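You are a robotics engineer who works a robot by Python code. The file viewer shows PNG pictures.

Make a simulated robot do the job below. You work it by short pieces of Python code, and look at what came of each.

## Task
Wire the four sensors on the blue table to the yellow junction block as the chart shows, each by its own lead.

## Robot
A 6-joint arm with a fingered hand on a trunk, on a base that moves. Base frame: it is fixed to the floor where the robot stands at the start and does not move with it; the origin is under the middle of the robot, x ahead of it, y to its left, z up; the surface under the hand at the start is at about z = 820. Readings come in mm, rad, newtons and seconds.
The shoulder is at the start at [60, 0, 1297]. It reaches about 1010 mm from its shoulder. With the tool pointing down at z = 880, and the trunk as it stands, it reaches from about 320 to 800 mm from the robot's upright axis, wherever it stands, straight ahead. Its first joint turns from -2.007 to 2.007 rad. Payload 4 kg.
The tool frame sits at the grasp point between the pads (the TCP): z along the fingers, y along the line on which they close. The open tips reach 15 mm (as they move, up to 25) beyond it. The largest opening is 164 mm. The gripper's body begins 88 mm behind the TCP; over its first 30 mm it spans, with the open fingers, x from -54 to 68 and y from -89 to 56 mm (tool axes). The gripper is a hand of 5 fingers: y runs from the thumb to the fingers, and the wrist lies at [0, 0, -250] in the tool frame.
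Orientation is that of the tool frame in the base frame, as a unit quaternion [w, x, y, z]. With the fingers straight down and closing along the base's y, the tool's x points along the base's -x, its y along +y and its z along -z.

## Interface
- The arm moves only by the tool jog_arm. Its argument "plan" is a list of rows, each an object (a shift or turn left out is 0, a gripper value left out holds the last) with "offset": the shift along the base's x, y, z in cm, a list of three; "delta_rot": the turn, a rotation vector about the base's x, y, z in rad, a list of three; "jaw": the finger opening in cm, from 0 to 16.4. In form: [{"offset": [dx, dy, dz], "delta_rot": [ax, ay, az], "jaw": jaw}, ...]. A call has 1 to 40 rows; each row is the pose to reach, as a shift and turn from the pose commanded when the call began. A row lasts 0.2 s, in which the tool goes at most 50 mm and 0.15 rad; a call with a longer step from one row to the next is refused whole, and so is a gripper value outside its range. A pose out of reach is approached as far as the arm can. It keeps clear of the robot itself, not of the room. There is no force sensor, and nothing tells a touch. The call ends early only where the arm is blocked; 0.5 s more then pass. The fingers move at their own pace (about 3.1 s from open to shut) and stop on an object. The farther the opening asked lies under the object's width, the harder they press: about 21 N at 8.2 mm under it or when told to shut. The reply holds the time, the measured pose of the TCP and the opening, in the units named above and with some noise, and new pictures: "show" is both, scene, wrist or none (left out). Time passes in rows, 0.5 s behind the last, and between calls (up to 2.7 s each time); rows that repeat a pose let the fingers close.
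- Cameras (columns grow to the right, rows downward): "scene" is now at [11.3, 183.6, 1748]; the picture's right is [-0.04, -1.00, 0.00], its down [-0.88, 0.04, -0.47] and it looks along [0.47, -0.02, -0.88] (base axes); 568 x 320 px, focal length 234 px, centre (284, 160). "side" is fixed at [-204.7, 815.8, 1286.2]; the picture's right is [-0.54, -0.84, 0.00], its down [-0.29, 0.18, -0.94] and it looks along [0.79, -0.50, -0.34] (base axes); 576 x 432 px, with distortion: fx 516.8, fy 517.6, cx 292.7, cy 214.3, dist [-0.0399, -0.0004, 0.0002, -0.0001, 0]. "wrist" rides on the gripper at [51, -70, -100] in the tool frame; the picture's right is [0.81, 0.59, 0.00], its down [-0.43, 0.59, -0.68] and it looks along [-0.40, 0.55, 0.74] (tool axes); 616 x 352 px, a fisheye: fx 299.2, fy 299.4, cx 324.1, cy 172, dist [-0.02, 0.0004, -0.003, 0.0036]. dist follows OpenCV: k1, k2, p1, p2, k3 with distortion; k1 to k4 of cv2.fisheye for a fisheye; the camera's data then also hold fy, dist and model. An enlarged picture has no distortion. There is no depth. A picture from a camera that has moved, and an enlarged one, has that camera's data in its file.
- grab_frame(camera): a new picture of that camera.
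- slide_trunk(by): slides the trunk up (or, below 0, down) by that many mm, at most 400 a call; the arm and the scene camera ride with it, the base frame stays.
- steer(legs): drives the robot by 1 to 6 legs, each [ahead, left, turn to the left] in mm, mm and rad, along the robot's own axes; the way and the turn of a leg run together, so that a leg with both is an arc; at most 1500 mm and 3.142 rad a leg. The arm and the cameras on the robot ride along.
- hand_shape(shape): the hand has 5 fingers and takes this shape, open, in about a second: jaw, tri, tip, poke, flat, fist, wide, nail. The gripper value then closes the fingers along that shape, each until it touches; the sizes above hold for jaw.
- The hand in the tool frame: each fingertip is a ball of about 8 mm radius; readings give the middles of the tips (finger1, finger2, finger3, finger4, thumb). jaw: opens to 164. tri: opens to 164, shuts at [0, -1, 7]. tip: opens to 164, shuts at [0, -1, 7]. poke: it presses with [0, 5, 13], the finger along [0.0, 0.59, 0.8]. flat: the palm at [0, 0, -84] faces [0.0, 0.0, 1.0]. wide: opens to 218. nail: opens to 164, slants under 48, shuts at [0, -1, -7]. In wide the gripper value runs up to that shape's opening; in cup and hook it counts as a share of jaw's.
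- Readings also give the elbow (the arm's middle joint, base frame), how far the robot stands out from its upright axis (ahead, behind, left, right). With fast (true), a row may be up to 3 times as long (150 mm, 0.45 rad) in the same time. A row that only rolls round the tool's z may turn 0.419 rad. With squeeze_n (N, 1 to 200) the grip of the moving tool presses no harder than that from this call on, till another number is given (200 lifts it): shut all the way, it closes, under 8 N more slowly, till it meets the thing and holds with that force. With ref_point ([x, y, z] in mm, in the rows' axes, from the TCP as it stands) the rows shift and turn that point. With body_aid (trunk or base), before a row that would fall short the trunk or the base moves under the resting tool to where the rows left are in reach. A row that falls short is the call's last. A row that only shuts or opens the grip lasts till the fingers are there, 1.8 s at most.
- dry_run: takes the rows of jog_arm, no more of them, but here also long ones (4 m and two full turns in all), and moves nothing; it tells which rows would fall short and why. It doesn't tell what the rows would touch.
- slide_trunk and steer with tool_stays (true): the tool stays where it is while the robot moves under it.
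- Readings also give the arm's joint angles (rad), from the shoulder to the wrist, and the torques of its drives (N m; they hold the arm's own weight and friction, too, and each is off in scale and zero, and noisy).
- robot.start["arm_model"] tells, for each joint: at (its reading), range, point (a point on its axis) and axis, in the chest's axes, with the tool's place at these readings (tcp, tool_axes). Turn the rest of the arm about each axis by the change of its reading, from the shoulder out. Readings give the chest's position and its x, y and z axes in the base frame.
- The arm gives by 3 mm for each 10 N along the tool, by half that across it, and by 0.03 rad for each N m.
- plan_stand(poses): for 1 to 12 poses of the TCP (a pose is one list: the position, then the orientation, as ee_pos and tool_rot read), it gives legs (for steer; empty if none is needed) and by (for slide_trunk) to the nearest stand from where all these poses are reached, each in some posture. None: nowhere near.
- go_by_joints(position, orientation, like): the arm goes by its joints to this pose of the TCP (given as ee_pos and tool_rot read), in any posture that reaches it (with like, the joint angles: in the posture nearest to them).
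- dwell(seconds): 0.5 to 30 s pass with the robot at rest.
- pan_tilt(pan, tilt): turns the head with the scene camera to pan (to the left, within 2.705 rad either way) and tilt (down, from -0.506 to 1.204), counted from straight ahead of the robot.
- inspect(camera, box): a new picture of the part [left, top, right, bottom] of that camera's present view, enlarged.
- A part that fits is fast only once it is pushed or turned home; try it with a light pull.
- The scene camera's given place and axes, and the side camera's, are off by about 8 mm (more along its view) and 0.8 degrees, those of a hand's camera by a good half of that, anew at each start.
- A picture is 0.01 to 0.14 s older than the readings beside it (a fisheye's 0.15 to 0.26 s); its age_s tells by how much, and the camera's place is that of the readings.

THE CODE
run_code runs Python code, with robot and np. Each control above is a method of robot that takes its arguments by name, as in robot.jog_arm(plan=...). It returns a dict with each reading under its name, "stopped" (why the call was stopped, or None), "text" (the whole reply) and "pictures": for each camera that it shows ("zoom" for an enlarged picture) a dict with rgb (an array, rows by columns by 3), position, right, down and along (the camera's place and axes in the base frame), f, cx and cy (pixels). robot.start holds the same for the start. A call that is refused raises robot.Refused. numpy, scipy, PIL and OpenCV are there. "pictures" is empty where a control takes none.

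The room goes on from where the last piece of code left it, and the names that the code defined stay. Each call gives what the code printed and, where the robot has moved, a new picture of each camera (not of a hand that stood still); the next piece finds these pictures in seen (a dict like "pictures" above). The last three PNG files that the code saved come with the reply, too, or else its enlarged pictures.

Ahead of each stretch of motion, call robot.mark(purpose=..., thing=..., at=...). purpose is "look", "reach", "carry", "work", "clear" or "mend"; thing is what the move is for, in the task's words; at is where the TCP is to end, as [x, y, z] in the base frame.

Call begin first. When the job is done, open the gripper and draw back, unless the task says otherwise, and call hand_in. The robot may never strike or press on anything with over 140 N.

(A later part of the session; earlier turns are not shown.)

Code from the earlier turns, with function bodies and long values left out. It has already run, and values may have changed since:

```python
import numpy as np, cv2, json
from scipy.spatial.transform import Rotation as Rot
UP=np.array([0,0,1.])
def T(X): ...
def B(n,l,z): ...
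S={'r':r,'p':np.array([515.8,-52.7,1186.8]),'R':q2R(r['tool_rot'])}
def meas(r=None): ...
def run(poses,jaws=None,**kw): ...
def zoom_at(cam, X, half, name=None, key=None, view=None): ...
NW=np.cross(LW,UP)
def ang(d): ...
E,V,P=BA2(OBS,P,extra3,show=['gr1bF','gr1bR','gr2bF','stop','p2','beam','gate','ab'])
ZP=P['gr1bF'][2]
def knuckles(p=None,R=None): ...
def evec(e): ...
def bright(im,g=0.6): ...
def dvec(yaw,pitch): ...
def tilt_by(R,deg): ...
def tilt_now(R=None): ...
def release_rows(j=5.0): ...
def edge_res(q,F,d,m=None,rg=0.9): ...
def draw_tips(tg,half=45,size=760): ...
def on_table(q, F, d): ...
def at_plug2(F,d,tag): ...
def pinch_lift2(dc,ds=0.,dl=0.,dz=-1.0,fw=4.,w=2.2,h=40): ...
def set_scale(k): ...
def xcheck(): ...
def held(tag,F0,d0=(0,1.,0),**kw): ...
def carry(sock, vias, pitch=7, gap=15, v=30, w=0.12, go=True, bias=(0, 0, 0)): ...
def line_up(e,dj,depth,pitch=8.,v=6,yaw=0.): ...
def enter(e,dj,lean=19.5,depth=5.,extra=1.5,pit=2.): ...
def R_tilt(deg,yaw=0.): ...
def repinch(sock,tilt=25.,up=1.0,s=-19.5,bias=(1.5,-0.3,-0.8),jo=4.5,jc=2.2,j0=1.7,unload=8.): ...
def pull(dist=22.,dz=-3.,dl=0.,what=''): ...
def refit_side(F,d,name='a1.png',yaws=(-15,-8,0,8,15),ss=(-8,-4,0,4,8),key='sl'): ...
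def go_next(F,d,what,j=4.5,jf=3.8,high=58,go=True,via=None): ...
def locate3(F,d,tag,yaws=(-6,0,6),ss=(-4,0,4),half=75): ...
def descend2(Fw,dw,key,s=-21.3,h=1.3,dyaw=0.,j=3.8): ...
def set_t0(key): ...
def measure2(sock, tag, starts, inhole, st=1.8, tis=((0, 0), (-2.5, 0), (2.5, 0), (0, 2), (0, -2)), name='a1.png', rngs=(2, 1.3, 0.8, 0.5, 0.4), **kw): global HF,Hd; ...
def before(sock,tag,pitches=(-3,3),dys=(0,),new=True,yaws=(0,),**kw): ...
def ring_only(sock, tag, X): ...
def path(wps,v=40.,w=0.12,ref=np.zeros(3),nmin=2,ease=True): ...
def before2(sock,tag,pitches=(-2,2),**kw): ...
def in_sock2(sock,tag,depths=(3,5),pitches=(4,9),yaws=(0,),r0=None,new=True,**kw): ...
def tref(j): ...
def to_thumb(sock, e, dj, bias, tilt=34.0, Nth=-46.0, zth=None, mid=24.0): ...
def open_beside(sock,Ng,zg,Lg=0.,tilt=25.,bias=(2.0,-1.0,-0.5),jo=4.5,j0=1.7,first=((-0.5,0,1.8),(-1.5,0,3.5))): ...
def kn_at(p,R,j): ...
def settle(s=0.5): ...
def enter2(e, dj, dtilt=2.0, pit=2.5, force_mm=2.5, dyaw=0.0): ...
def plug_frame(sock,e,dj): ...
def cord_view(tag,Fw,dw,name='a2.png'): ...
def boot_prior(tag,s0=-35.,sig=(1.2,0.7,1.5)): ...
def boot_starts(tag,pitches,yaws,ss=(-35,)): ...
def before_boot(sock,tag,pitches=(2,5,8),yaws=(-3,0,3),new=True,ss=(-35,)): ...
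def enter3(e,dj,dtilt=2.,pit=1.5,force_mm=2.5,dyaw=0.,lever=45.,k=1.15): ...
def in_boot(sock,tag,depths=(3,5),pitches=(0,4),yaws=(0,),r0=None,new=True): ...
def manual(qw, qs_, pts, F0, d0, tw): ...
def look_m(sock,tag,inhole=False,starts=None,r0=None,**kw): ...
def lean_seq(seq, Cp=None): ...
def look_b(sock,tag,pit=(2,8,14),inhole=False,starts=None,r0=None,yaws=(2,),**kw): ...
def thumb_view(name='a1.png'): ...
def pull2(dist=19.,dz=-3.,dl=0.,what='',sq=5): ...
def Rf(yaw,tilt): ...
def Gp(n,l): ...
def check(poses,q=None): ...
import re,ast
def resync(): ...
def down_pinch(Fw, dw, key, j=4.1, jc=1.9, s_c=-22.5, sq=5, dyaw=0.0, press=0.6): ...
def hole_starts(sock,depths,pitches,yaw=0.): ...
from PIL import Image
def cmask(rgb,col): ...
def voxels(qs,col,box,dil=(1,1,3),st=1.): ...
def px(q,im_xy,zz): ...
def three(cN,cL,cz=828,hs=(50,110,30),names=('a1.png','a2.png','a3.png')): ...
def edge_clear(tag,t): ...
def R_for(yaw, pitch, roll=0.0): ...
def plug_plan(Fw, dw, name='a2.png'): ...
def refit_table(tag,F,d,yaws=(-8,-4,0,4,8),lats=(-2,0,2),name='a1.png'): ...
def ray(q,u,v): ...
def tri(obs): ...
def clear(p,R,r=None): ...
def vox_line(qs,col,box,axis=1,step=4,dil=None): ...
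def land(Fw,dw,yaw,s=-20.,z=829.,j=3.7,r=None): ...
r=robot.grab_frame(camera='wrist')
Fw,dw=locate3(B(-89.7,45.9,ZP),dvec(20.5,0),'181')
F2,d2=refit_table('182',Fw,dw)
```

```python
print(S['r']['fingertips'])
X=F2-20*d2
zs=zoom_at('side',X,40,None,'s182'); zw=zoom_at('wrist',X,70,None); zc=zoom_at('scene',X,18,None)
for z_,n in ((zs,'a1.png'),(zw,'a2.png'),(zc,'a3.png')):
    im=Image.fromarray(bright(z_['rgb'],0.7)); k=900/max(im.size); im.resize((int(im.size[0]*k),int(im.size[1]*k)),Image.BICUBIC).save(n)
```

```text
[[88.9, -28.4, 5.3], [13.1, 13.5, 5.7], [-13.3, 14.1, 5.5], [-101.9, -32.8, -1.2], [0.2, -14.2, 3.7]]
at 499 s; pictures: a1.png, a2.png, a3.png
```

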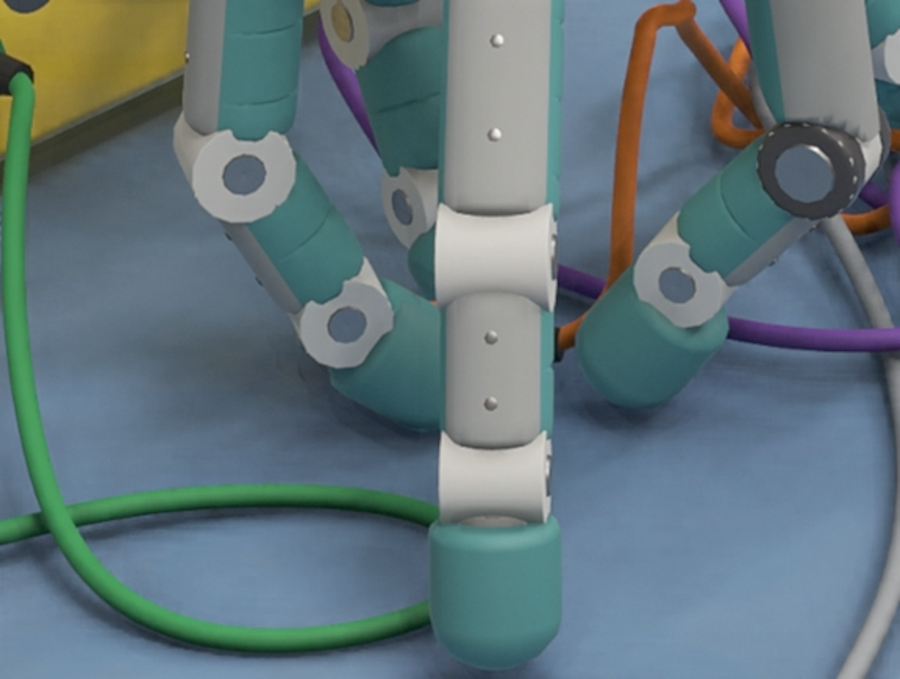

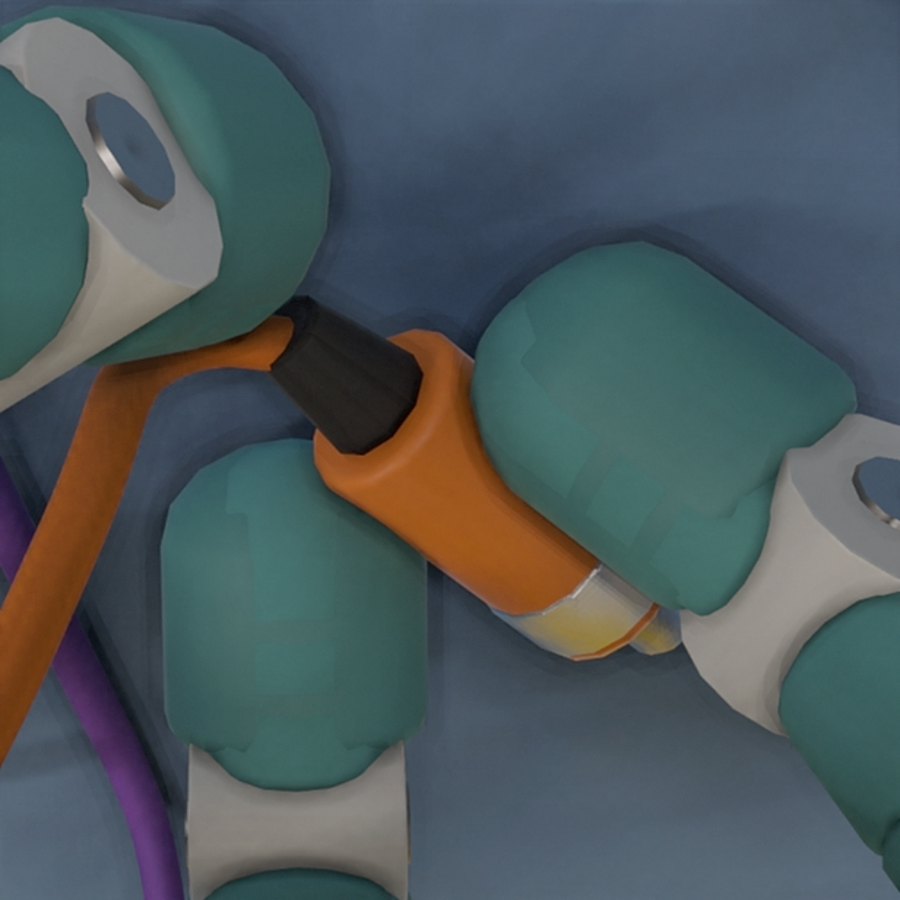

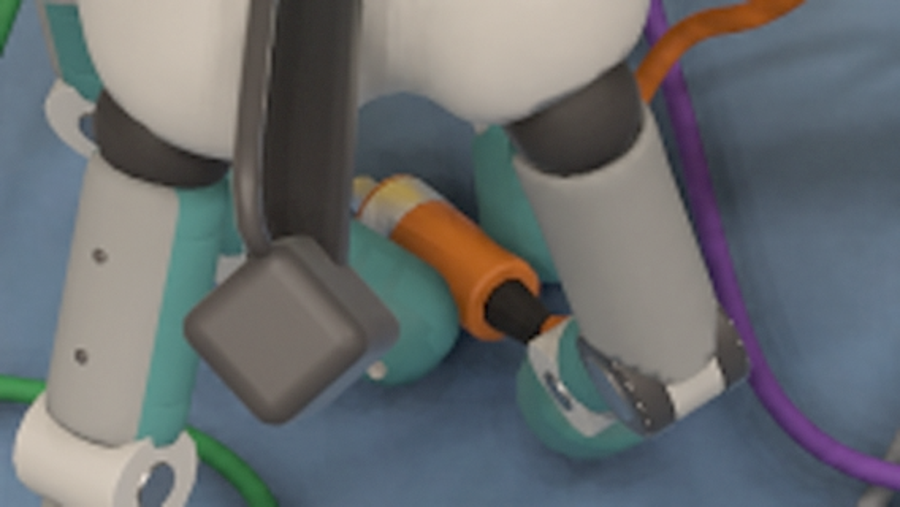

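```python
ks=sorted([k for k in S if re.fullmatch(r'r\d+\w*',k)],key=lambda k:S[k].get('time_s',0))
for k in ks:
    r=S[k]
    if r['width']<32 and r['time_s']>150:
        ft=r['fingertips']; p,R=meas(r); print(k,r['time_s'],'w',r['width'],ft[1],ft[2],ft[4],'f1',ft[0][0],'pos',T(p).round(0),'tilt',round(tilt_now(R)))
```

```text
7] f1 112.8 pos [ -47. -201.  856.] tilt 22
r88 214.5 w 26.5 [13.8, 15.9, 5.8] [-13.2, 14.6, 5.5] [0.4, -18.6, 5.4] f1 110.5 pos [ -55. -199.  836.] tilt 1
r89 216.5 w 24.3 [13.4, 15.0, 6.6] [-13.7, 14.2, 6.3] [-0.2, -16.4, 5.0] f1 97.7 pos [ -55. -199.  866.] tilt 11
r90 217.0 w 24.3 [13.4, 15.0, 6.6] [-13.7, 14.2, 6.3] [-0.2, -16.4, 5.0] f1 97.7 pos [ -55. -199.  866.] tilt 11
r91 219.3 w 20.8 [11.5, 16.2, 6.6] [-10.5, 17.3, 7.3] [0.1, -20.0, 7.4] f1 112.4 pos [ -42. -201.  871.] tilt 13
r93 223.9 w 23.1 [13.1, 11.2, 5.6] [-13.0, 11.1, 5.4] [0.7, -11.5, 2.5] f1 94.1 pos [ -48. -202.  858.] tilt 11
r94 225.3 w 22.2 [12.4, 17.1, 7.1] [-12.7, 17.7, 7.1] [0.1, -19.1, 7.1] f1 112.0 pos [ -48. -202.  858.] tilt 11
r97 232.1 w 18.5 [10.9, 13.3, 7.5] [-11.4, 13.7, 7.0] [0.2, -16.3, 6.5] f1 113.6 pos [ -67. -202.  836.] tilt 0
r98 235.3 w 17.8 [10.9, 9.5, 5.0] [-10.0, 9.7, 5.2] [0.4, -11.8, 4.6] f1 94.0 pos [ -67. -197.  869.] tilt 5
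r99 235.3 w 17.8 [10.9, 9.5, 5.0] [-10.0, 9.7, 5.2] [0.4, -11.8, 4.6] f1 94.0 pos [ -67. -197.  869.] tilt 5
r100 237.1 w 17.8 [10.9, 9.5, 5.0] [-10.0, 9.7, 5.2] [0.4, -11.8, 4.6] f1 94.0 pos [ -59. -201.  869.] tilt 8
r101 239.6 w 13.1 [9.1, 13.0, 6.9] [-9.7, 11.4, 5.9] [0.1, -14.8, 6.9] f1 112.4 pos [ -50. -198.  869.] tilt 11
r101b 239.6 w 13.1 [9.1, 13.0, 6.9] [-9.7, 11.4, 5.9] [0.1, -14.8, 6.9] f1 112.4 pos [ -50. -198.  869.] tilt 11
r101c 239.6 w 13.1 [9.1, 13.0, 6.9] [-9.7, 11.4, 5.9] [0.1, -14.8, 6.9] f1 112.4 pos [ -50. -198.  869.] tilt 11
r103 244.7 w 22.5 [12.8, 17.4, 8.9] [-12.6, 15.3, 6.7] [-0.2, -18.6, 5.8] f1 112.2 pos [ -50. -195.  848.] tilt 20
r104 246.7 w 22.7 [13.6, 15.7, 6.6] [-12.4, 15.4, 7.9] [-0.2, -18.6, 5.8] f1 112.2 pos [ -54. -196.  862.] tilt 10
r105 249.1 w 22.6 [11.8, 14.2, 6.7] [-12.4, 15.4, 7.9] [-0.2, -18.6, 5.8] f1 112.2 pos [ -47. -198.  865.] tilt 15
r106 252.2 w 18.4 [12.6, 14.9, 6.7] [-11.7, 15.2, 8.3] [0.3, -16.7, 6.5] f1 113.3 pos [ -40. -198.  862.] tilt 24
r107 254.7 w 10.2 [8.1, 5.2, 4.0] [-7.7, 5.7, 3.8] [-0.3, -5.8, 2.5] f1 91.2 pos [ -36. -199.  858.] tilt 31
r108 256.7 w 24.4 [11.4, 15.9, 6.6] [-13.1, 16.0, 7.1] [0.4, -20.0, 5.6] f1 112.3 pos [ -40. -197.  859.] tilt 25
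r109 259.4 w 20.2 [10.6, 14.5, 7.3] [-11.1, 14.4, 7.5] [-0.5, -18.1, 5.8] f1 112.9 pos [ -44. -197.  861.] tilt 29
r110 259.4 w 20.2 [10.6, 14.5, 7.3] [-11.1, 14.4, 7.5] [-0.5, -18.1, 5.8] f1 112.9 pos [ -44. -197.  861.] tilt 29
r112 264.6 w 16.8 [9.7, 9.1, 5.2] [-10.5, 9.9, 5.2] [-0.4, -12.4, 3.7] f1 95.9 pos [ -53. -201.  834.] tilt 0
r113 267.0 w 11.7 [9.1, 7.6, 5.2] [-10.1, 8.9, 5.8] [-0.7, -9.8, 4.4] f1 96.4 pos [ -64. -200.  868.] tilt 12
r114 269.0 w 9.5 [8.2, 11.6, 6.8] [-8.1, 10.0, 6.7] [-0.6, -13.5, 6.6] f1 113.3 pos [ -57. -200.  868.] tilt 7
r115 269.0 w 9.5 [8.2, 11.6, 6.8] [-8.1, 10.0, 6.7] [-0.6, -13.5, 6.6] f1 113.3 pos [ -57. -200.  868.] tilt 7
r116 272.6 w 18.6 [9.5, 11.1, 5.7] [-9.7, 12.9, 5.6] [-0.4, -14.3, 5.0] f1 101.9 pos [ -80. -197.  836.] tilt -1
r118 276.8 w 26.7 [13.0, 14.6, 6.4] [-13.4, 15.0, 5.6] [-0.3, -18.0, 5.8] f1 102.0 pos [ -68. -200.  836.] tilt -1
r120 282.5 w 22.3 [12.6, 15.5, 6.8] [-12.0, 15.0, 5.6] [-0.5, -19.6, 6.8] f1 112.6 pos [ -54. -199.  866.] tilt 8
r121 284.2 w 22.1 [11.7, 15.9, 6.7] [-12.7, 15.1, 6.5] [-0.5, -19.6, 6.8] f1 112.6 pos [ -51. -198.  866.] tilt 8
r122 286.5 w 20.7 [10.7, 15.1, 6.7] [-12.9, 15.9, 7.3] [-0.5, -19.6, 6.8] f1 112.6 pos [ -48. -200.  870.] tilt 13
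r123 288.4 w 20.9 [12.3, 14.8, 7.1] [-11.1, 15.1, 6.7] [-0.5, -19.6, 6.8] f1 112.6 pos [ -47. -199.  870.] tilt 23
r124 295.1 w 20.8 [11.7, 10.6, 6.0] [-10.4, 11.4, 6.0] [0.0, -15.8, 5.0] f1 104.4 pos [ -42. -200.  870.] tilt 23
r125 296.9 w 20.8 [11.8, 10.0, 4.8] [-10.6, 9.0, 4.9] [-0.1, -16.9, 6.6] f1 104.4 pos [ -37. -200.  871.] tilt 23
r126 298.9 w 21.0 [12.9, 9.2, 5.9] [-10.4, 10.1, 4.7] [-0.6, -18.4, 6.0] f1 95.0 pos [ -34. -199.  871.] tilt 25
r127 300.5 w 21.0 [12.9, 9.2, 5.9] [-9.7, 8.7, 4.0] [0.0, -15.7, 4.8] f1 95.0 pos [ -32. -201.  873.] tilt 28
r128 302.6 w 19.6 [12.0, 11.8, 6.9] [-9.9, 12.1, 6.1] [0.1, -13.8, 3.9] f1 102.5 pos [ -45. -201.  871.] tilt 29
r131 312.1 w 22.0 [12.0, 15.7, 6.3] [-12.1, 15.9, 6.3] [0.0, -18.4, 7.2] f1 113.4 pos [-168. -259.  849.] tilt 8
r134 319.4 w 20.5 [12.9, 11.3, 5.7] [-13.3, 11.6, 6.3] [-0.5, -15.6, 4.8] f1 100.1 pos [-165. -261.  841.] tilt 11
r135b 322.2 w 20.5 [11.5, 15.3, 6.8] [-11.9, 14.9, 8.0] [-0.8, -17.7, 6.6] f1 112.7 pos [-177. -342.  843.] tilt 4
r137 329.3 w 25.4 [12.8, 14.7, 6.1] [-13.1, 14.9, 5.4] [0.1, -15.7, 4.7] f1 98.7 pos [-177. -308.  834.] tilt 0
r138 335.1 w 21.8 [10.7, 15.2, 6.0] [-11.2, 14.5, 6.5] [-0.2, -19.0, 6.2] f1 111.5 pos [-106. -120.  915.] tilt 6
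r141 344.8 w 24.7 [12.5, 14.9, 5.5] [-13.1, 13.5, 6.5] [-0.2, -15.1, 4.1] f1 95.0 pos [-108. -299.  835.] tilt -1
r142 351.2 w 22.7 [13.1, 13.8, 5.7] [-11.3, 11.6, 5.7] [0.2, -12.4, 4.5] f1 88.8 pos [-127.   24.  862.] tilt -1
r143 354.4 w 19.9 [11.4, 13.0, 7.7] [-12.1, 15.7, 7.4] [0.8, -17.4, 6.5] f1 113.8 pos [-58. -63. 916.] tilt 7
r144 356.5 w 18.0 [10.3, 14.5, 7.0] [-11.4, 13.9, 6.8] [0.0, -17.3, 7.0] f1 113.8 pos [-49. -62. 916.] tilt 7
r145 358.5 w 18.9 [10.6, 13.9, 7.5] [-9.7, 15.2, 6.3] [0.0, -16.9, 6.0] f1 113.8 pos [-47. -63. 919.] tilt 11
r146 363.4 w 18.9 [10.3, 13.7, 6.1] [-10.5, 13.8, 6.7] [0.1, -17.4, 7.5] f1 113.8 pos [-128.   25.  839.] tilt 1
r147 371.6 w 0.0 [4.6, 4.4, 10.5] [-6.4, 4.1, 9.4] [-0.1, -7.3, 9.5] f1 89.8 pos [-129.  -96.  864.] tilt 0
r149 378.6 w 23.2 [13.8, 15.8, 5.5] [-12.2, 11.7, 6.0] [-0.3, -15.2, 4.1] f1 92.9 pos [-121.  -62.  836.] tilt -1
r150 383.4 w 22.3 [12.9, 14.1, 5.9] [-12.2, 11.7, 6.0] [0.1, -14.1, 3.9] f1 92.9 pos [-114.   28.  874.] tilt -1
r151 386.8 w 22.3 [12.9, 14.1, 5.9] [-12.2, 11.7, 6.0] [0.1, -14.1, 3.9] f1 92.9 pos [-57. -64. 915.] tilt 6
r152 388.2 w 22.3 [12.9, 14.1, 5.9] [-12.2, 11.7, 6.0] [0.1, -14.1, 3.9] f1 92.9 pos [-49. -62. 914.] tilt 9
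r153 389.8 w 22.3 [13.4, 12.3, 6.4] [-11.6, 10.3, 5.0] [0.1, -14.1, 3.9] f1 92.9 pos [-45. -64. 916.] tilt 10
r154 391.2 w 22.4 [12.2, 14.0, 5.5] [-10.5, 11.1, 5.6] [0.5, -13.4, 3.5] f1 92.9 pos [-44. -62. 917.] tilt 16
r155 394.3 w 21.0 [11.3, 15.3, 5.5] [-9.6, 14.5, 5.7] [0.2, -17.5, 6.3] f1 112.0 pos [-95. -66. 841.] tilt 0
r157 397.8 w 31.4 [12.8, 17.3, 6.2] [-14.4, 18.7, 6.3] [0.4, -20.7, 5.4] f1 113.1 pos [-124.  -49.  835.] tilt 0
r158 403.4 w 30.6 [13.2, 16.5, 5.1] [-13.6, 15.8, 5.8] [0.6, -19.3, 3.7] f1 100.5 pos [-125.  -48.  835.] tilt 0
r159 408.1 w 30.7 [13.2, 16.5, 5.1] [-13.6, 15.8, 5.8] [0.6, -19.3, 3.7] f1 100.5 pos [-120.  -56.  866.] tilt 0
r160 414.7 w 21.4 [11.9, 15.3, 6.5] [-11.0, 14.9, 6.0] [0.1, -19.3, 6.1] f1 112.2 pos [-58. -61. 911.] tilt 9
r162 420.9 w 22.9 [12.8, 14.8, 7.5] [-13.1, 16.3, 6.9] [0.6, -18.5, 6.1] f1 113.2 pos [-108.  -41.  836.] tilt 0
r163 423.6 w 23.3 [11.9, 15.4, 6.8] [-12.0, 14.8, 6.6] [0.6, -18.5, 6.1] f1 112.9 pos [-98. -54. 864.] tilt 3
r164 426.0 w 23.9 [11.9, 14.9, 6.0] [-12.1, 14.8, 5.4] [0.6, -18.5, 6.1] f1 112.9 pos [-56. -64. 913.] tilt 8
r165 426.5 w 23.3 [12.0, 15.1, 7.0] [-11.8, 15.7, 6.9] [0.6, -18.5, 6.1] f1 112.9 pos [-56. -64. 913.] tilt 8
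r166 428.2 w 23.8 [11.2, 16.2, 7.0] [-11.8, 15.7, 6.9] [0.6, -18.5, 6.1] f1 112.9 pos [-51. -64. 915.] tilt 9
r167 430.6 w 22.9 [11.2, 13.4, 5.1] [-11.1, 14.5, 5.9] [0.6, -18.5, 6.1] f1 112.9 pos [-49. -62. 917.] tilt 11
r169 444.6 w 25.1 [13.8, 13.4, 5.3] [-13.1, 14.6, 5.4] [-0.2, -14.5, 4.1] f1 88.6 pos [-104.  -59.  835.] tilt 0
r170 447.3 w 24.7 [11.8, 13.1, 4.6] [-13.1, 14.6, 5.4] [-0.2, -14.5, 4.1] f1 92.9 pos [-94. -60. 864.] tilt 1
r171 450.4 w 24.5 [11.8, 13.1, 4.6] [-13.1, 14.6, 5.4] [-0.2, -14.5, 4.1] f1 92.9 pos [-58. -62. 918.] tilt 6
r176 469.7 w 24.1 [13.6, 14.6, 5.5] [-12.5, 13.8, 6.3] [0.5, -16.1, 4.3] f1 92.9 pos [-87. -43. 836.] tilt 0
r177 474.1 w 19.5 [10.1, 14.2, 6.1] [-10.1, 13.9, 7.2] [0.4, -18.2, 6.8] f1 112.3 pos [-53. -64. 915.] tilt 6
r182 498.9 w 26.6 [13.1, 13.5, 5.7] [-13.3, 14.1, 5.5] [0.2, -14.2, 3.7] f1 88.9 pos [-130.   32.  835.] tilt 0
at 499 s; pictures: none, as the robot has not moved
```

```python
HF=np.array([-0.8,35.3,7.3]); Hd=np.array([0.085,0.996,-0.01]); Hd/=np.linalg.norm(Hd)
ref=HF+10*Hd; R0=S['R'].copy(); X0=S['p']+R0@ref
Rp=R_for(0,6.5); Xp=P['p7']+evec((-10,0,0.5))-evec((1.3,-0.3,-0.5))
def Rmix(a): return Rot.from_rotvec(Rot.from_matrix(Rp@R0.T).as_rotvec()*a).as_matrix()@R0
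w1=X0+evec((0,0,10)); w2=B(-78,38,872); w3=B(-48,-8,906); w4=B(-22,-54,913)
poses=path([(w1,R0),(w2,Rmix(0.12)),(w3,Rmix(0.55)),(w4,Rmix(0.95)),(Xp,Rp)],v=14,w=0.06,ref=ref)
check(poses); print(len(poses),min((clear(*q_) for q_ in poses),key=lambda a:a[1]),knuckles(*poses[-1]))
for q_ in poses: print(T(q_[0]+q_[1]@(HF-38*Hd)).round(0), round(np.linalg.norm(q_[0]+q_[1]@(HF-38*Hd)-B(-103,-60,845))))
```

```text
17 rows; q min [-0.65  0.81  0.    1.14 -0.02  0.95 -0.03] max [-0.5   0.88  0.    1.31 -0.    1.04  0.23] step [0.02 0.01 0.   0.02 0.   0.02 0.03]
17 ('block', 10.7) [ -9.37 -19.91 -32.43]
[-132.   27.  835.] 92
[-132.   27.  843.] 91
[-130.   26.  853.] 90
[-126.   24.  863.] 89
[-122.   21.  873.] 88
[-117.   16.  881.] 85
[-111.    8.  889.] 81
[-105.   -2.  896.] 78
[-98. -12. 901.] 74
[-92. -21. 904.] 71
[-87. -31. 905.] 69
[-81. -40. 907.] 68
[-75. -48. 907.] 69
[-70. -55. 908.] 71
[-64. -60. 908.] 74
[-60. -63. 908.] 76
[-59. -63. 908.] 77
at 499 s; pictures: none, as the robot has not moved
```

```python
robot.mark(purpose='carry',thing='orange plug to port 7',at=poses[-1][0].tolist())
run(poses); settle(0.5); S['free']=S['r']
print(S['r']['fingertips'])
e,dj,t=look_m('p7','183',st=1.3)
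```

```text
t 502.7 stopped None tcp(T) [-56.74 -59.9  918.5 ] err [ 0.36 -0.22  2.22] rot err mrad [-4.2  6.9  0. ] w 25.7
  q [-0.5   0.86  0.    1.14 -0.02  1.05  0.22] tq [  1.84 -23.42   0.32 -10.1   -0.1   -0.14  -0.08] chest z 1098.3
  tips f2,f3,th [[12.9, 12.6, 5.3], [-13.3, 14.1, 5.5], [-0.2, -14.1, 4.1]]
t 503.2 stopped None tcp(T) [-56.74 -59.9  918.2 ] err [ 0.36 -0.22  1.92] rot err mrad [-4.2  6.9  0. ] w 25.7
  q [-0.5   0.86  0.    1.14 -0.02  1.05  0.22] tq [  1.04 -23.6    0.04  -9.93  -0.06  -0.25  -0.12] chest z 1098.3
  tips f2,f3,th [[12.9, 12.6, 5.3], [-13.3, 14.1, 5.5], [-0.2, -14.1, 4.1]]
[[88.9, -28.4, 5.3], [12.9, 12.6, 5.3], [-13.3, 14.1, 5.5], [-99.8, -33.0, 0.0], [-0.2, -14.1, 4.1]]
ring [956.79   0.05   0.2 ]
score 104.8 tip-socket [-10.61   2.22  -1.52] yaw,pitch [ 2.35 -0.41] shift [-0.16  0.11  0.46]
in hand [ 1.44 34.16  8.81] [0.13 0.99 0.1 ] tips rel plug [[-20.2, -14.1, 1.4], [-22.0, 12.1, 1.2], [-48.3, -4.5, -0.2]]
knuckles [ -7.82 -19.03 -31.95] tilt 5.9 true-cmd [ 1.47 -0.81  0.62]
at 503 s; pictures: scene, wrist, side, a1.png
```

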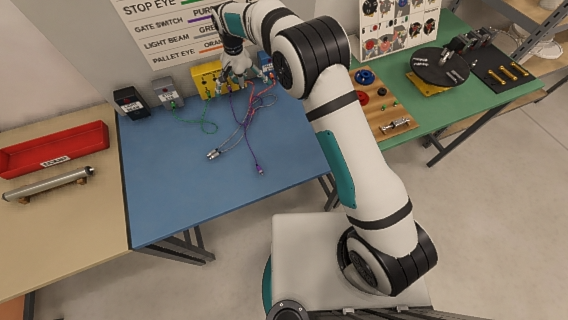

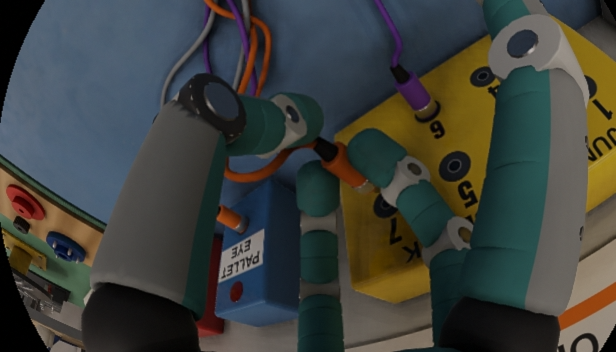

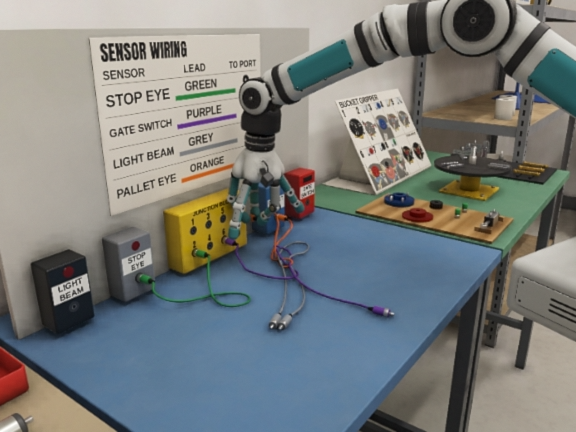

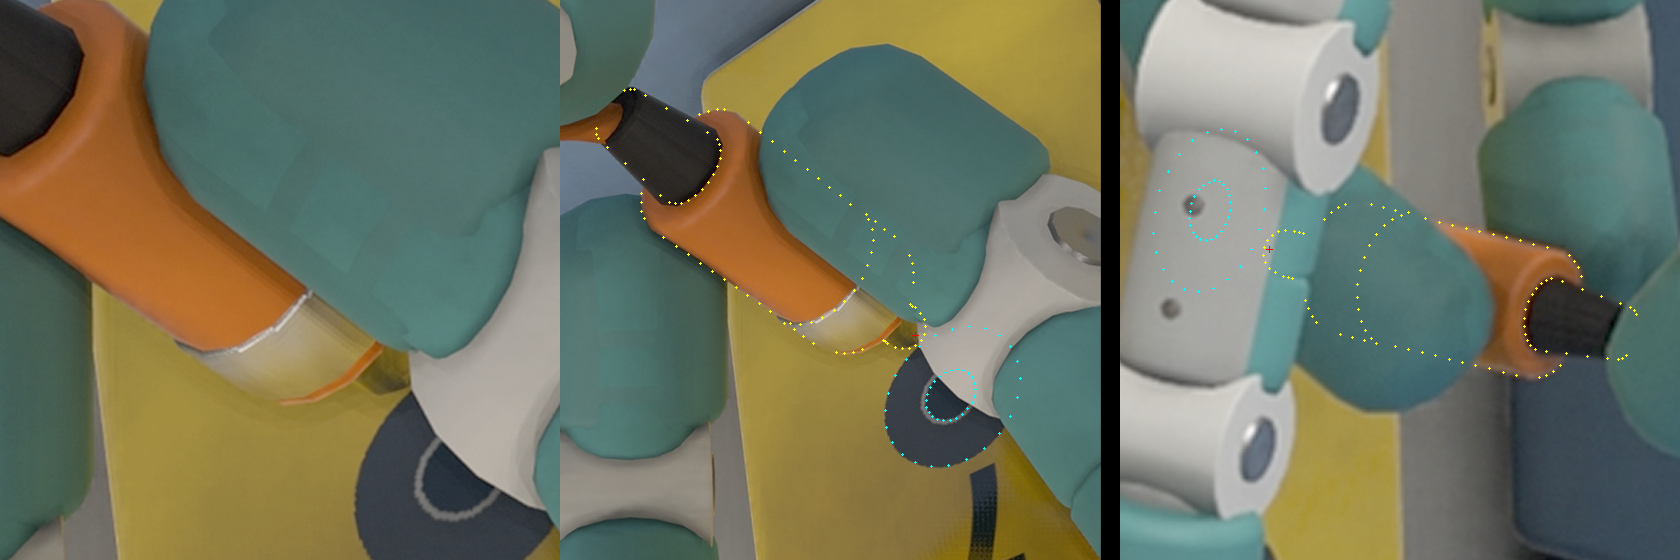

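```python
edge_clear('183',t)
ref=HF+10*Hd
for pitch in (0,2,4,6,8,10,14):
    R=Rot.from_rotvec(UP*np.radians(0-ang(dj)[0])).as_matrix()@tilt_by(S['R'],pitch-ang(dj)[1])
    print(pitch,round(tilt_now(R),1),[clear(P['p7']+dp*NW-R@ref,R) for dp in (-2,0,2,4,6,10)])
```

```text
0 6.3 [('block', 1.3), ('block', -0.6), ('block', -2.5), ('block', -4.3), ('block', -6.0), ('block', -9.5)]
2 8.3 [('block', 2.7), ('block', 0.7), ('block', -1.2), ('block', -3.1), ('block', -4.9), ('block', -8.7)]
4 10.3 [('block', 4.0), ('block', 2.1), ('block', 0.1), ('block', -1.8), ('block', -3.7), ('block', -7.3)]
6 12.3 [('block', 5.4), ('block', 3.5), ('block', 1.5), ('block', -0.5), ('block', -2.5), ('block', -6.3)]
8 14.3 [('block', 6.7), ('block', 4.8), ('block', 2.9), ('block', 0.9), ('block', -1.1), ('block', -5.1)]
10 16.3 [('block', 8.1), ('block', 6.1), ('block', 4.2), ('block', 2.3), ('block', 0.3), ('block', -3.7)]
14 20.3 [('block', 10.9), ('block', 8.9), ('block', 6.9), ('block', 4.9), ('block', 3.0), ('block', -1.0)]
at 503 s; pictures: none, as the robot has not moved
```

```python
robot.mark(purpose='carry',thing='orange plug to port 7',at=(S['p']+8.8*NW).tolist())
line_up(e,dj,-1.8,pitch=4.,v=3,yaw=1.5); settle(0.5); S['free']=S['r']
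e,dj,t=look_m('p7','184',st=1.3); print(edge_clear('184',t))
```

```text
knuckles [ -4.2  -12.77 -24.39]
t 504.4 stopped None tcp(T) [-47.92 -61.44 912.6 ] err [ 0.63 -0.21 -1.73] rot err mrad [-2.46  7.3   9.67] w 25.7
  q [-0.5   0.83  0.    1.21 -0.03  0.93  0.24] tq [  1.88 -23.33   0.23 -10.48  -0.07  -0.24  -0.03] chest z 1098.3
  tips f2,f3,th [[12.9, 12.6, 5.3], [-13.3, 14.1, 5.5], [-0.2, -14.1, 4.1]]
t 504.9 stopped None tcp(T) [-48.08 -61.59 912.5 ] err [ 0.46 -0.36 -1.83] rot err mrad [-2.46  7.3   9.67] w 25.7
  q [-0.5   0.83  0.    1.21 -0.03  0.93  0.24] tq [  1.7  -22.96   0.35 -10.28  -0.07  -0.27  -0.15] chest z 1098.3
  tips f2,f3,th [[12.9, 12.6, 5.3], [-13.3, 14.1, 5.5], [-0.2, -14.1, 4.1]]
ring [807.48  -0.55   0.5 ]
score 101.2 tip-socket [-2.65  0.67 -0.48] yaw,pitch [1.87 4.78] shift [-0.95 -0.2   1.16]
in hand [ 1.54 34.14  8.51] [0.13 0.99 0.09] tips rel plug [[-20.1, -14.0, 1.3], [-21.9, 12.2, 1.1], [-48.3, -4.4, 0.0]]
knuckles [ -3.41 -12.17 -23.85] tilt 10.3 true-cmd [ 0.63 -0.54 -0.38]
('block', 4.9)
at 505 s; pictures: scene, wrist, side, a1.png
```

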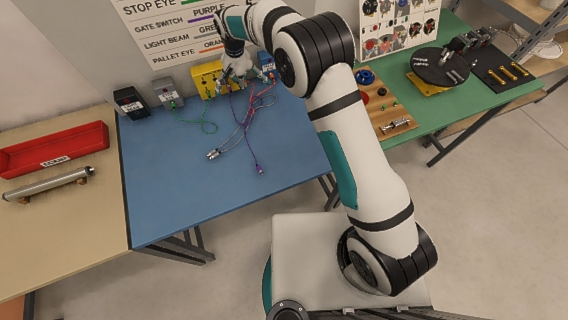

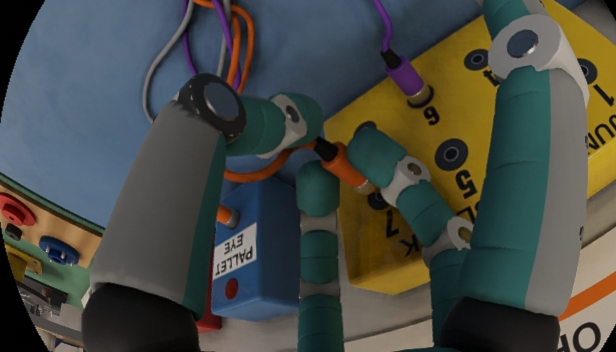

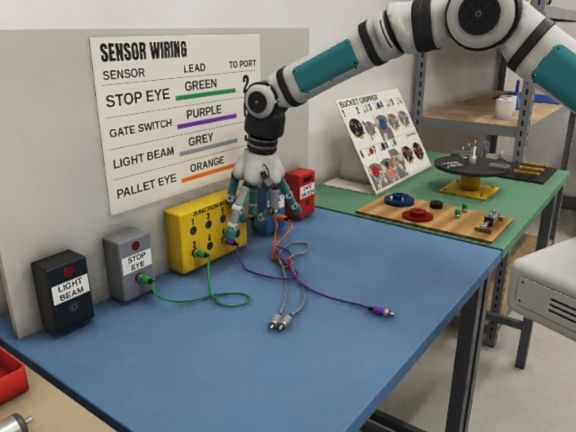

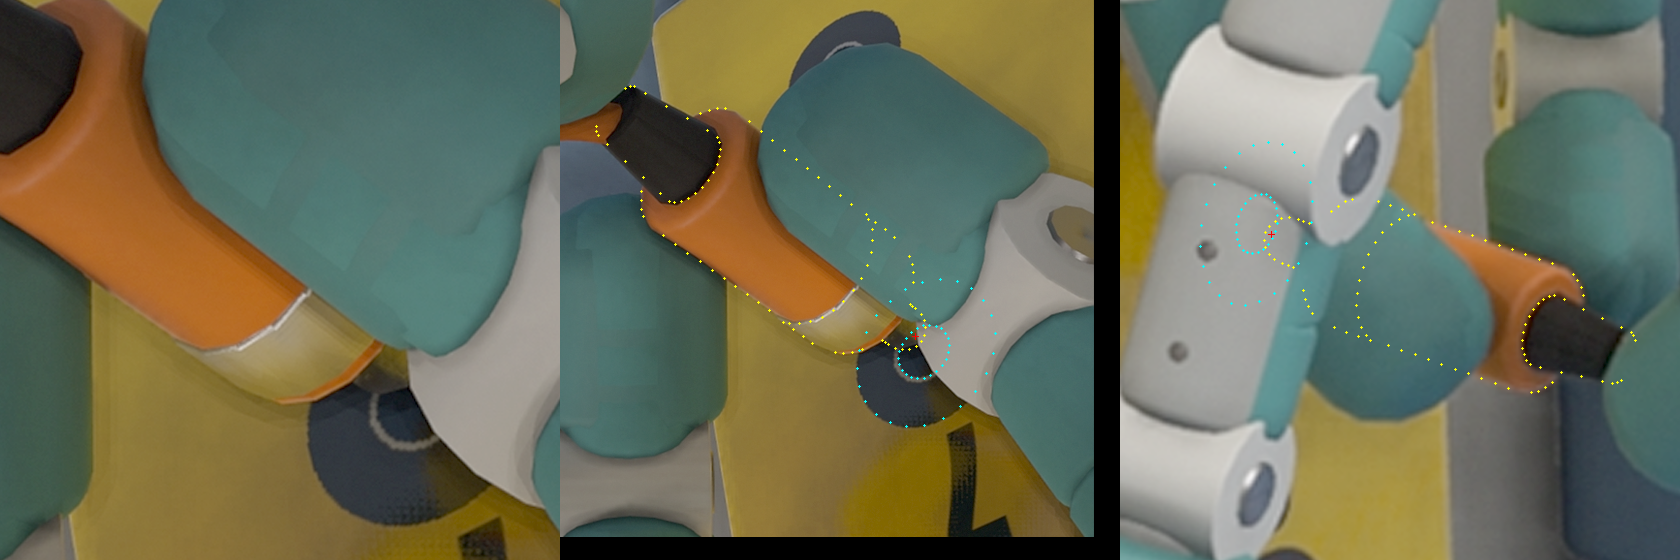

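```python
poses=lean_seq([(0.9,-0.65,0.5,0,0),(2.2,-0.65,0.5,0,0),(3.5,-0.65,0.5,0,0),(4.5,-0.65,0.6,0.2,0)],Cp=HF-21*Hd)
robot.mark(purpose='work',thing='orange plug into port 7',at=poses[-1][0].tolist())
run(poses); settle(0.5)
e,dj,t=look_m('p7','185',r0=S['free'],st=1.3); print(edge_clear('185',t))
```

```text
4 rows; q min [-0.5   0.83  0.    1.19 -0.03  0.93  0.25] max [-0.5   0.84  0.    1.2  -0.03  0.93  0.25] step [0.   0.   0.   0.01 0.   0.   0.  ]
knuckle change [np.float64(0.9), np.float64(2.2), np.float64(3.5), np.float64(4.3)]
t 506.0 stopped None tcp(T) [-43.91 -62.43 915.2 ] err [ 0.15 -0.55  0.32] rot err mrad [-3.07  3.77 -3.34] w 25.5
  q [-0.5   0.83  0.    1.19 -0.04  0.93  0.25] tq [  1.92 -22.87   0.56 -10.78  -0.09  -0.5   -0.06] chest z 1098.3
  tips f2,f3,th [[12.9, 12.6, 5.3], [-13.3, 14.1, 5.5], [-0.2, -14.1, 4.1]]
t 506.5 stopped None tcp(T) [-43.85 -62.56 915.  ] err [ 0.21 -0.68  0.12] rot err mrad [-4.28  2.19 -3.5 ] w 25.4
  q [-0.5   0.83  0.    1.19 -0.04  0.93  0.25] tq [  1.27 -23.47   0.38 -10.54  -0.01  -0.63  -0.02] chest z 1098.3
  tips f2,f3,th [[12.8, 11.9, 5.3], [-13.3, 14.1, 5.5], [-0.2, -14.1, 4.1]]
ring [652.53  -0.55  -0.25]
score 93.3 tip-socket [1.17 0.1  0.3 ] yaw,pitch [2.24 4.76] shift [-0.24 -0.56 -0.1 ]
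in hand [ 2.   33.36  8.59] [0.14 0.99 0.1 ] tips rel plug [[-20.0, -13.7, 1.2], [-21.4, 12.4, 1.2], [-47.5, -4.5, -0.2]]
knuckles [  0.48  -8.24 -19.89] tilt 10.5 true-cmd [ 0.68 -0.74 -0.21]
force [ 1.29  0.63 -0.15]
('block', 1.4)
at 506 s; pictures: scene, wrist, side, a1.png
```

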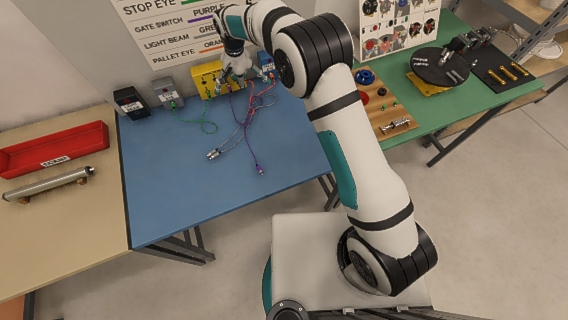

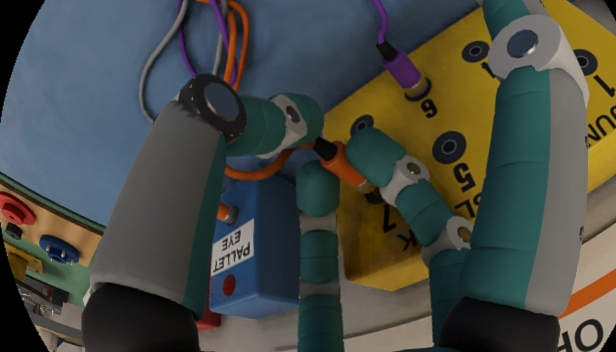

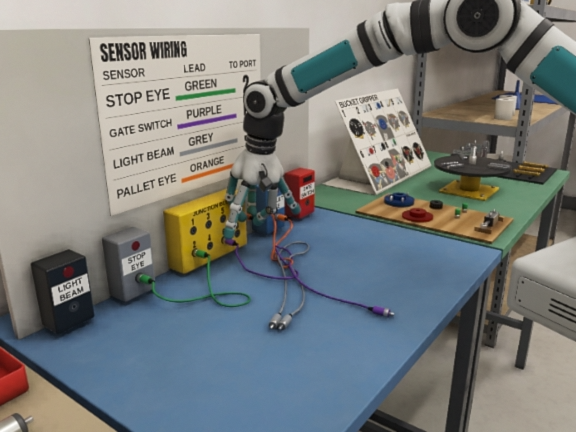

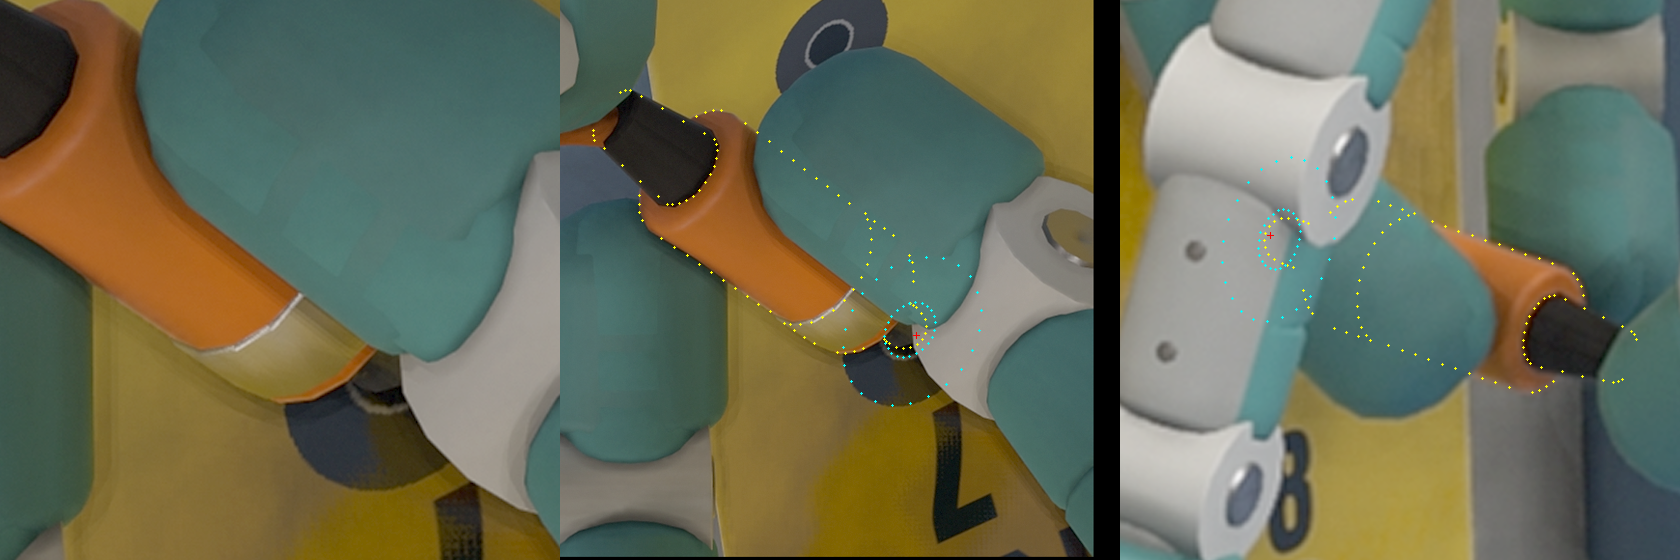

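```python
poses=lean_seq([(0.3,0.2,0.6,0.8,0),(0.6,0.4,1.3,1.7,0),(0.9,0.6,2.0,2.6,0),(1.2,0.7,2.5,3.4,0)],Cp=HF-21*Hd)
print([clear(*q_) for q_ in poses])
run(poses); settle(0.5)
e,dj,t=look_m('p7','186',True,hole_starts('p7',(1.5,2.5),(0,3,6),1.5),r0=S['free'],slat=0.4,st=1.3); print(edge_clear('186',t))
```

```text
4 rows; q min [-0.5   0.8   0.    1.2  -0.05  0.84  0.25] max [-0.5   0.83  0.    1.26 -0.04  0.91  0.26] step [0.   0.01 0.   0.02 0.   0.02 0.  ]
knuckle change [np.float64(-0.4), np.float64(-0.9), np.float64(-1.4), np.float64(-1.8)]
[('block', 2.8), ('block', 3.5), ('block', 4.0), ('block', 4.4)]
t 507.7 stopped None tcp(T) [-43.07 -61.36 917.1 ] err [ 0.01 -0.18  0.53] rot err mrad [-0.42  1.81  6.5 ] w 23.6
  q [-0.5   0.79  0.    1.27 -0.04  0.84  0.25] tq [  1.2  -22.73  -0.55 -10.77  -0.2   -0.78  -0.08] chest z 1098.3
  tips f2,f3,th [[11.9, 11.9, 6.1], [-12.9, 13.1, 5.2], [-0.2, -14.1, 4.1]]
t 508.2 stopped None tcp(T) [-42.96 -61.08 917.1 ] err [0.12 0.1  0.53] rot err mrad [-0.42  1.81  6.5 ] w 20.3
  q [-0.5   0.79  0.    1.27 -0.04  0.84  0.26] tq [  1.56 -21.75   0.07 -10.08  -0.01  -0.4   -0.12] chest z 1098.3
  tips f2,f3,th [[11.7, 14.7, 6.5], [-11.7, 15.8, 6.9], [0.0, -19.5, 6.8]]
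ring [656.28  -0.4   -0.25]
score 44.8 tip-socket [ 1.84  0.45 -1.32] yaw,pitch [2.77 4.21] shift [ 0.02 -0.56 -0.34]
score 44.2 tip-socket [ 0.06  1.71 -0.04] yaw,pitch [5.08 5.47] shift [-0.75 -0.2   0.11]
score 43.0 tip-socket [-0.27  1.7   0.25] yaw,pitch [4.15 5.33] shift [-0.36 -0.39 -0.13]
in hand [ 1.1  31.18 13.65] [0.14 0.98 0.17] tips rel plug [[-15.8, -12.9, 4.4], [-17.9, 10.4, 4.0], [-50.8, -6.1, -1.7]]
knuckles [ -0.33  -5.81 -15.4 ] tilt 13.9 true-cmd [ 1.25 -0.8  -0.04]
force [ 1.02  0.35 -1.66]
('block', 2.3)
at 508 s; pictures: scene, wrist, side, a1.png
```

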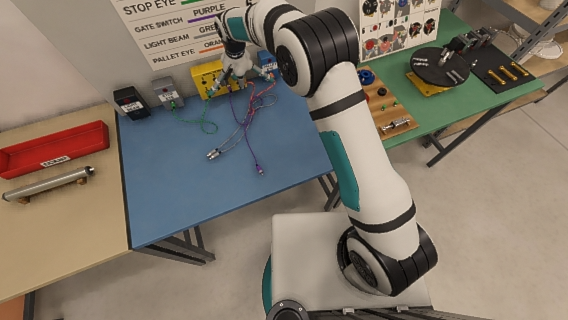

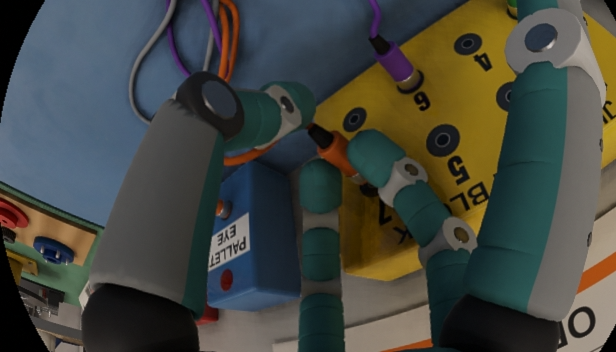

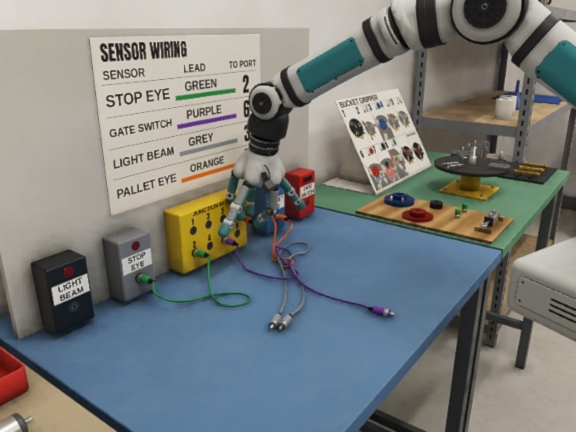

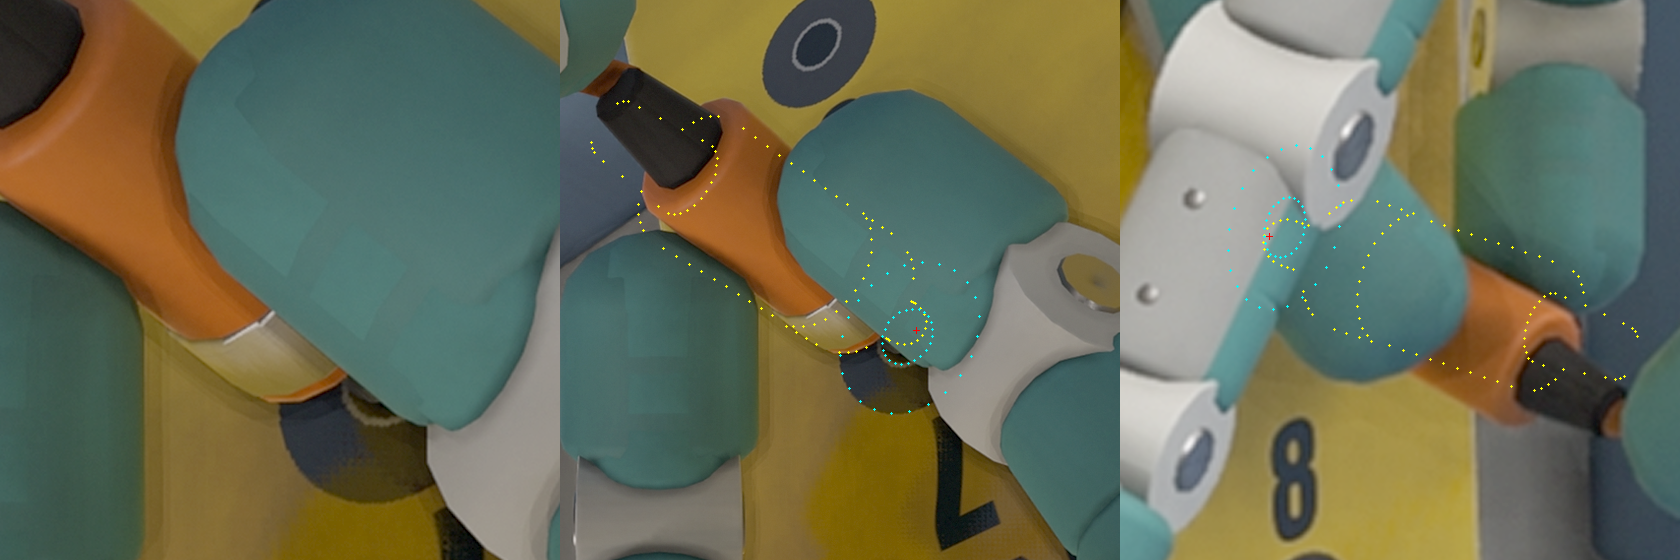

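```python
e,dj,t=look_m('p7','187',True,hole_starts('p7',(1,2.5),(9,13,17),2),r0=S['free'],slat=0.4,st=1.3); print(edge_clear('187',t))
thumb_view('a2.png')
```

```text
ring [657.26  -0.4   -0.1 ]
score 86.1 tip-socket [2.7  0.05 0.87] yaw,pitch [ 3.93 17.46] shift [-1.19 -0.02  0.32]
score 70.8 tip-socket [0.12 0.82 1.28] yaw,pitch [ 1.13 10.83] shift [-1.19  0.03  0.44]
in hand [ 0.2  33.54 14.97] [ 0.16  0.99 -0.06] tips rel plug [[-16.2, -14.5, 9.3], [-18.8, 8.8, 9.5], [-51.8, -8.4, 11.4]]
knuckles [ -1.54  -7.02 -16.61] tilt 13.9 true-cmd [ 0.04 -0.26  0.63]
force [ 1.02  0.35 -1.66]
('block', 3.6)
at 508 s; pictures: a1.png, a2.png
```

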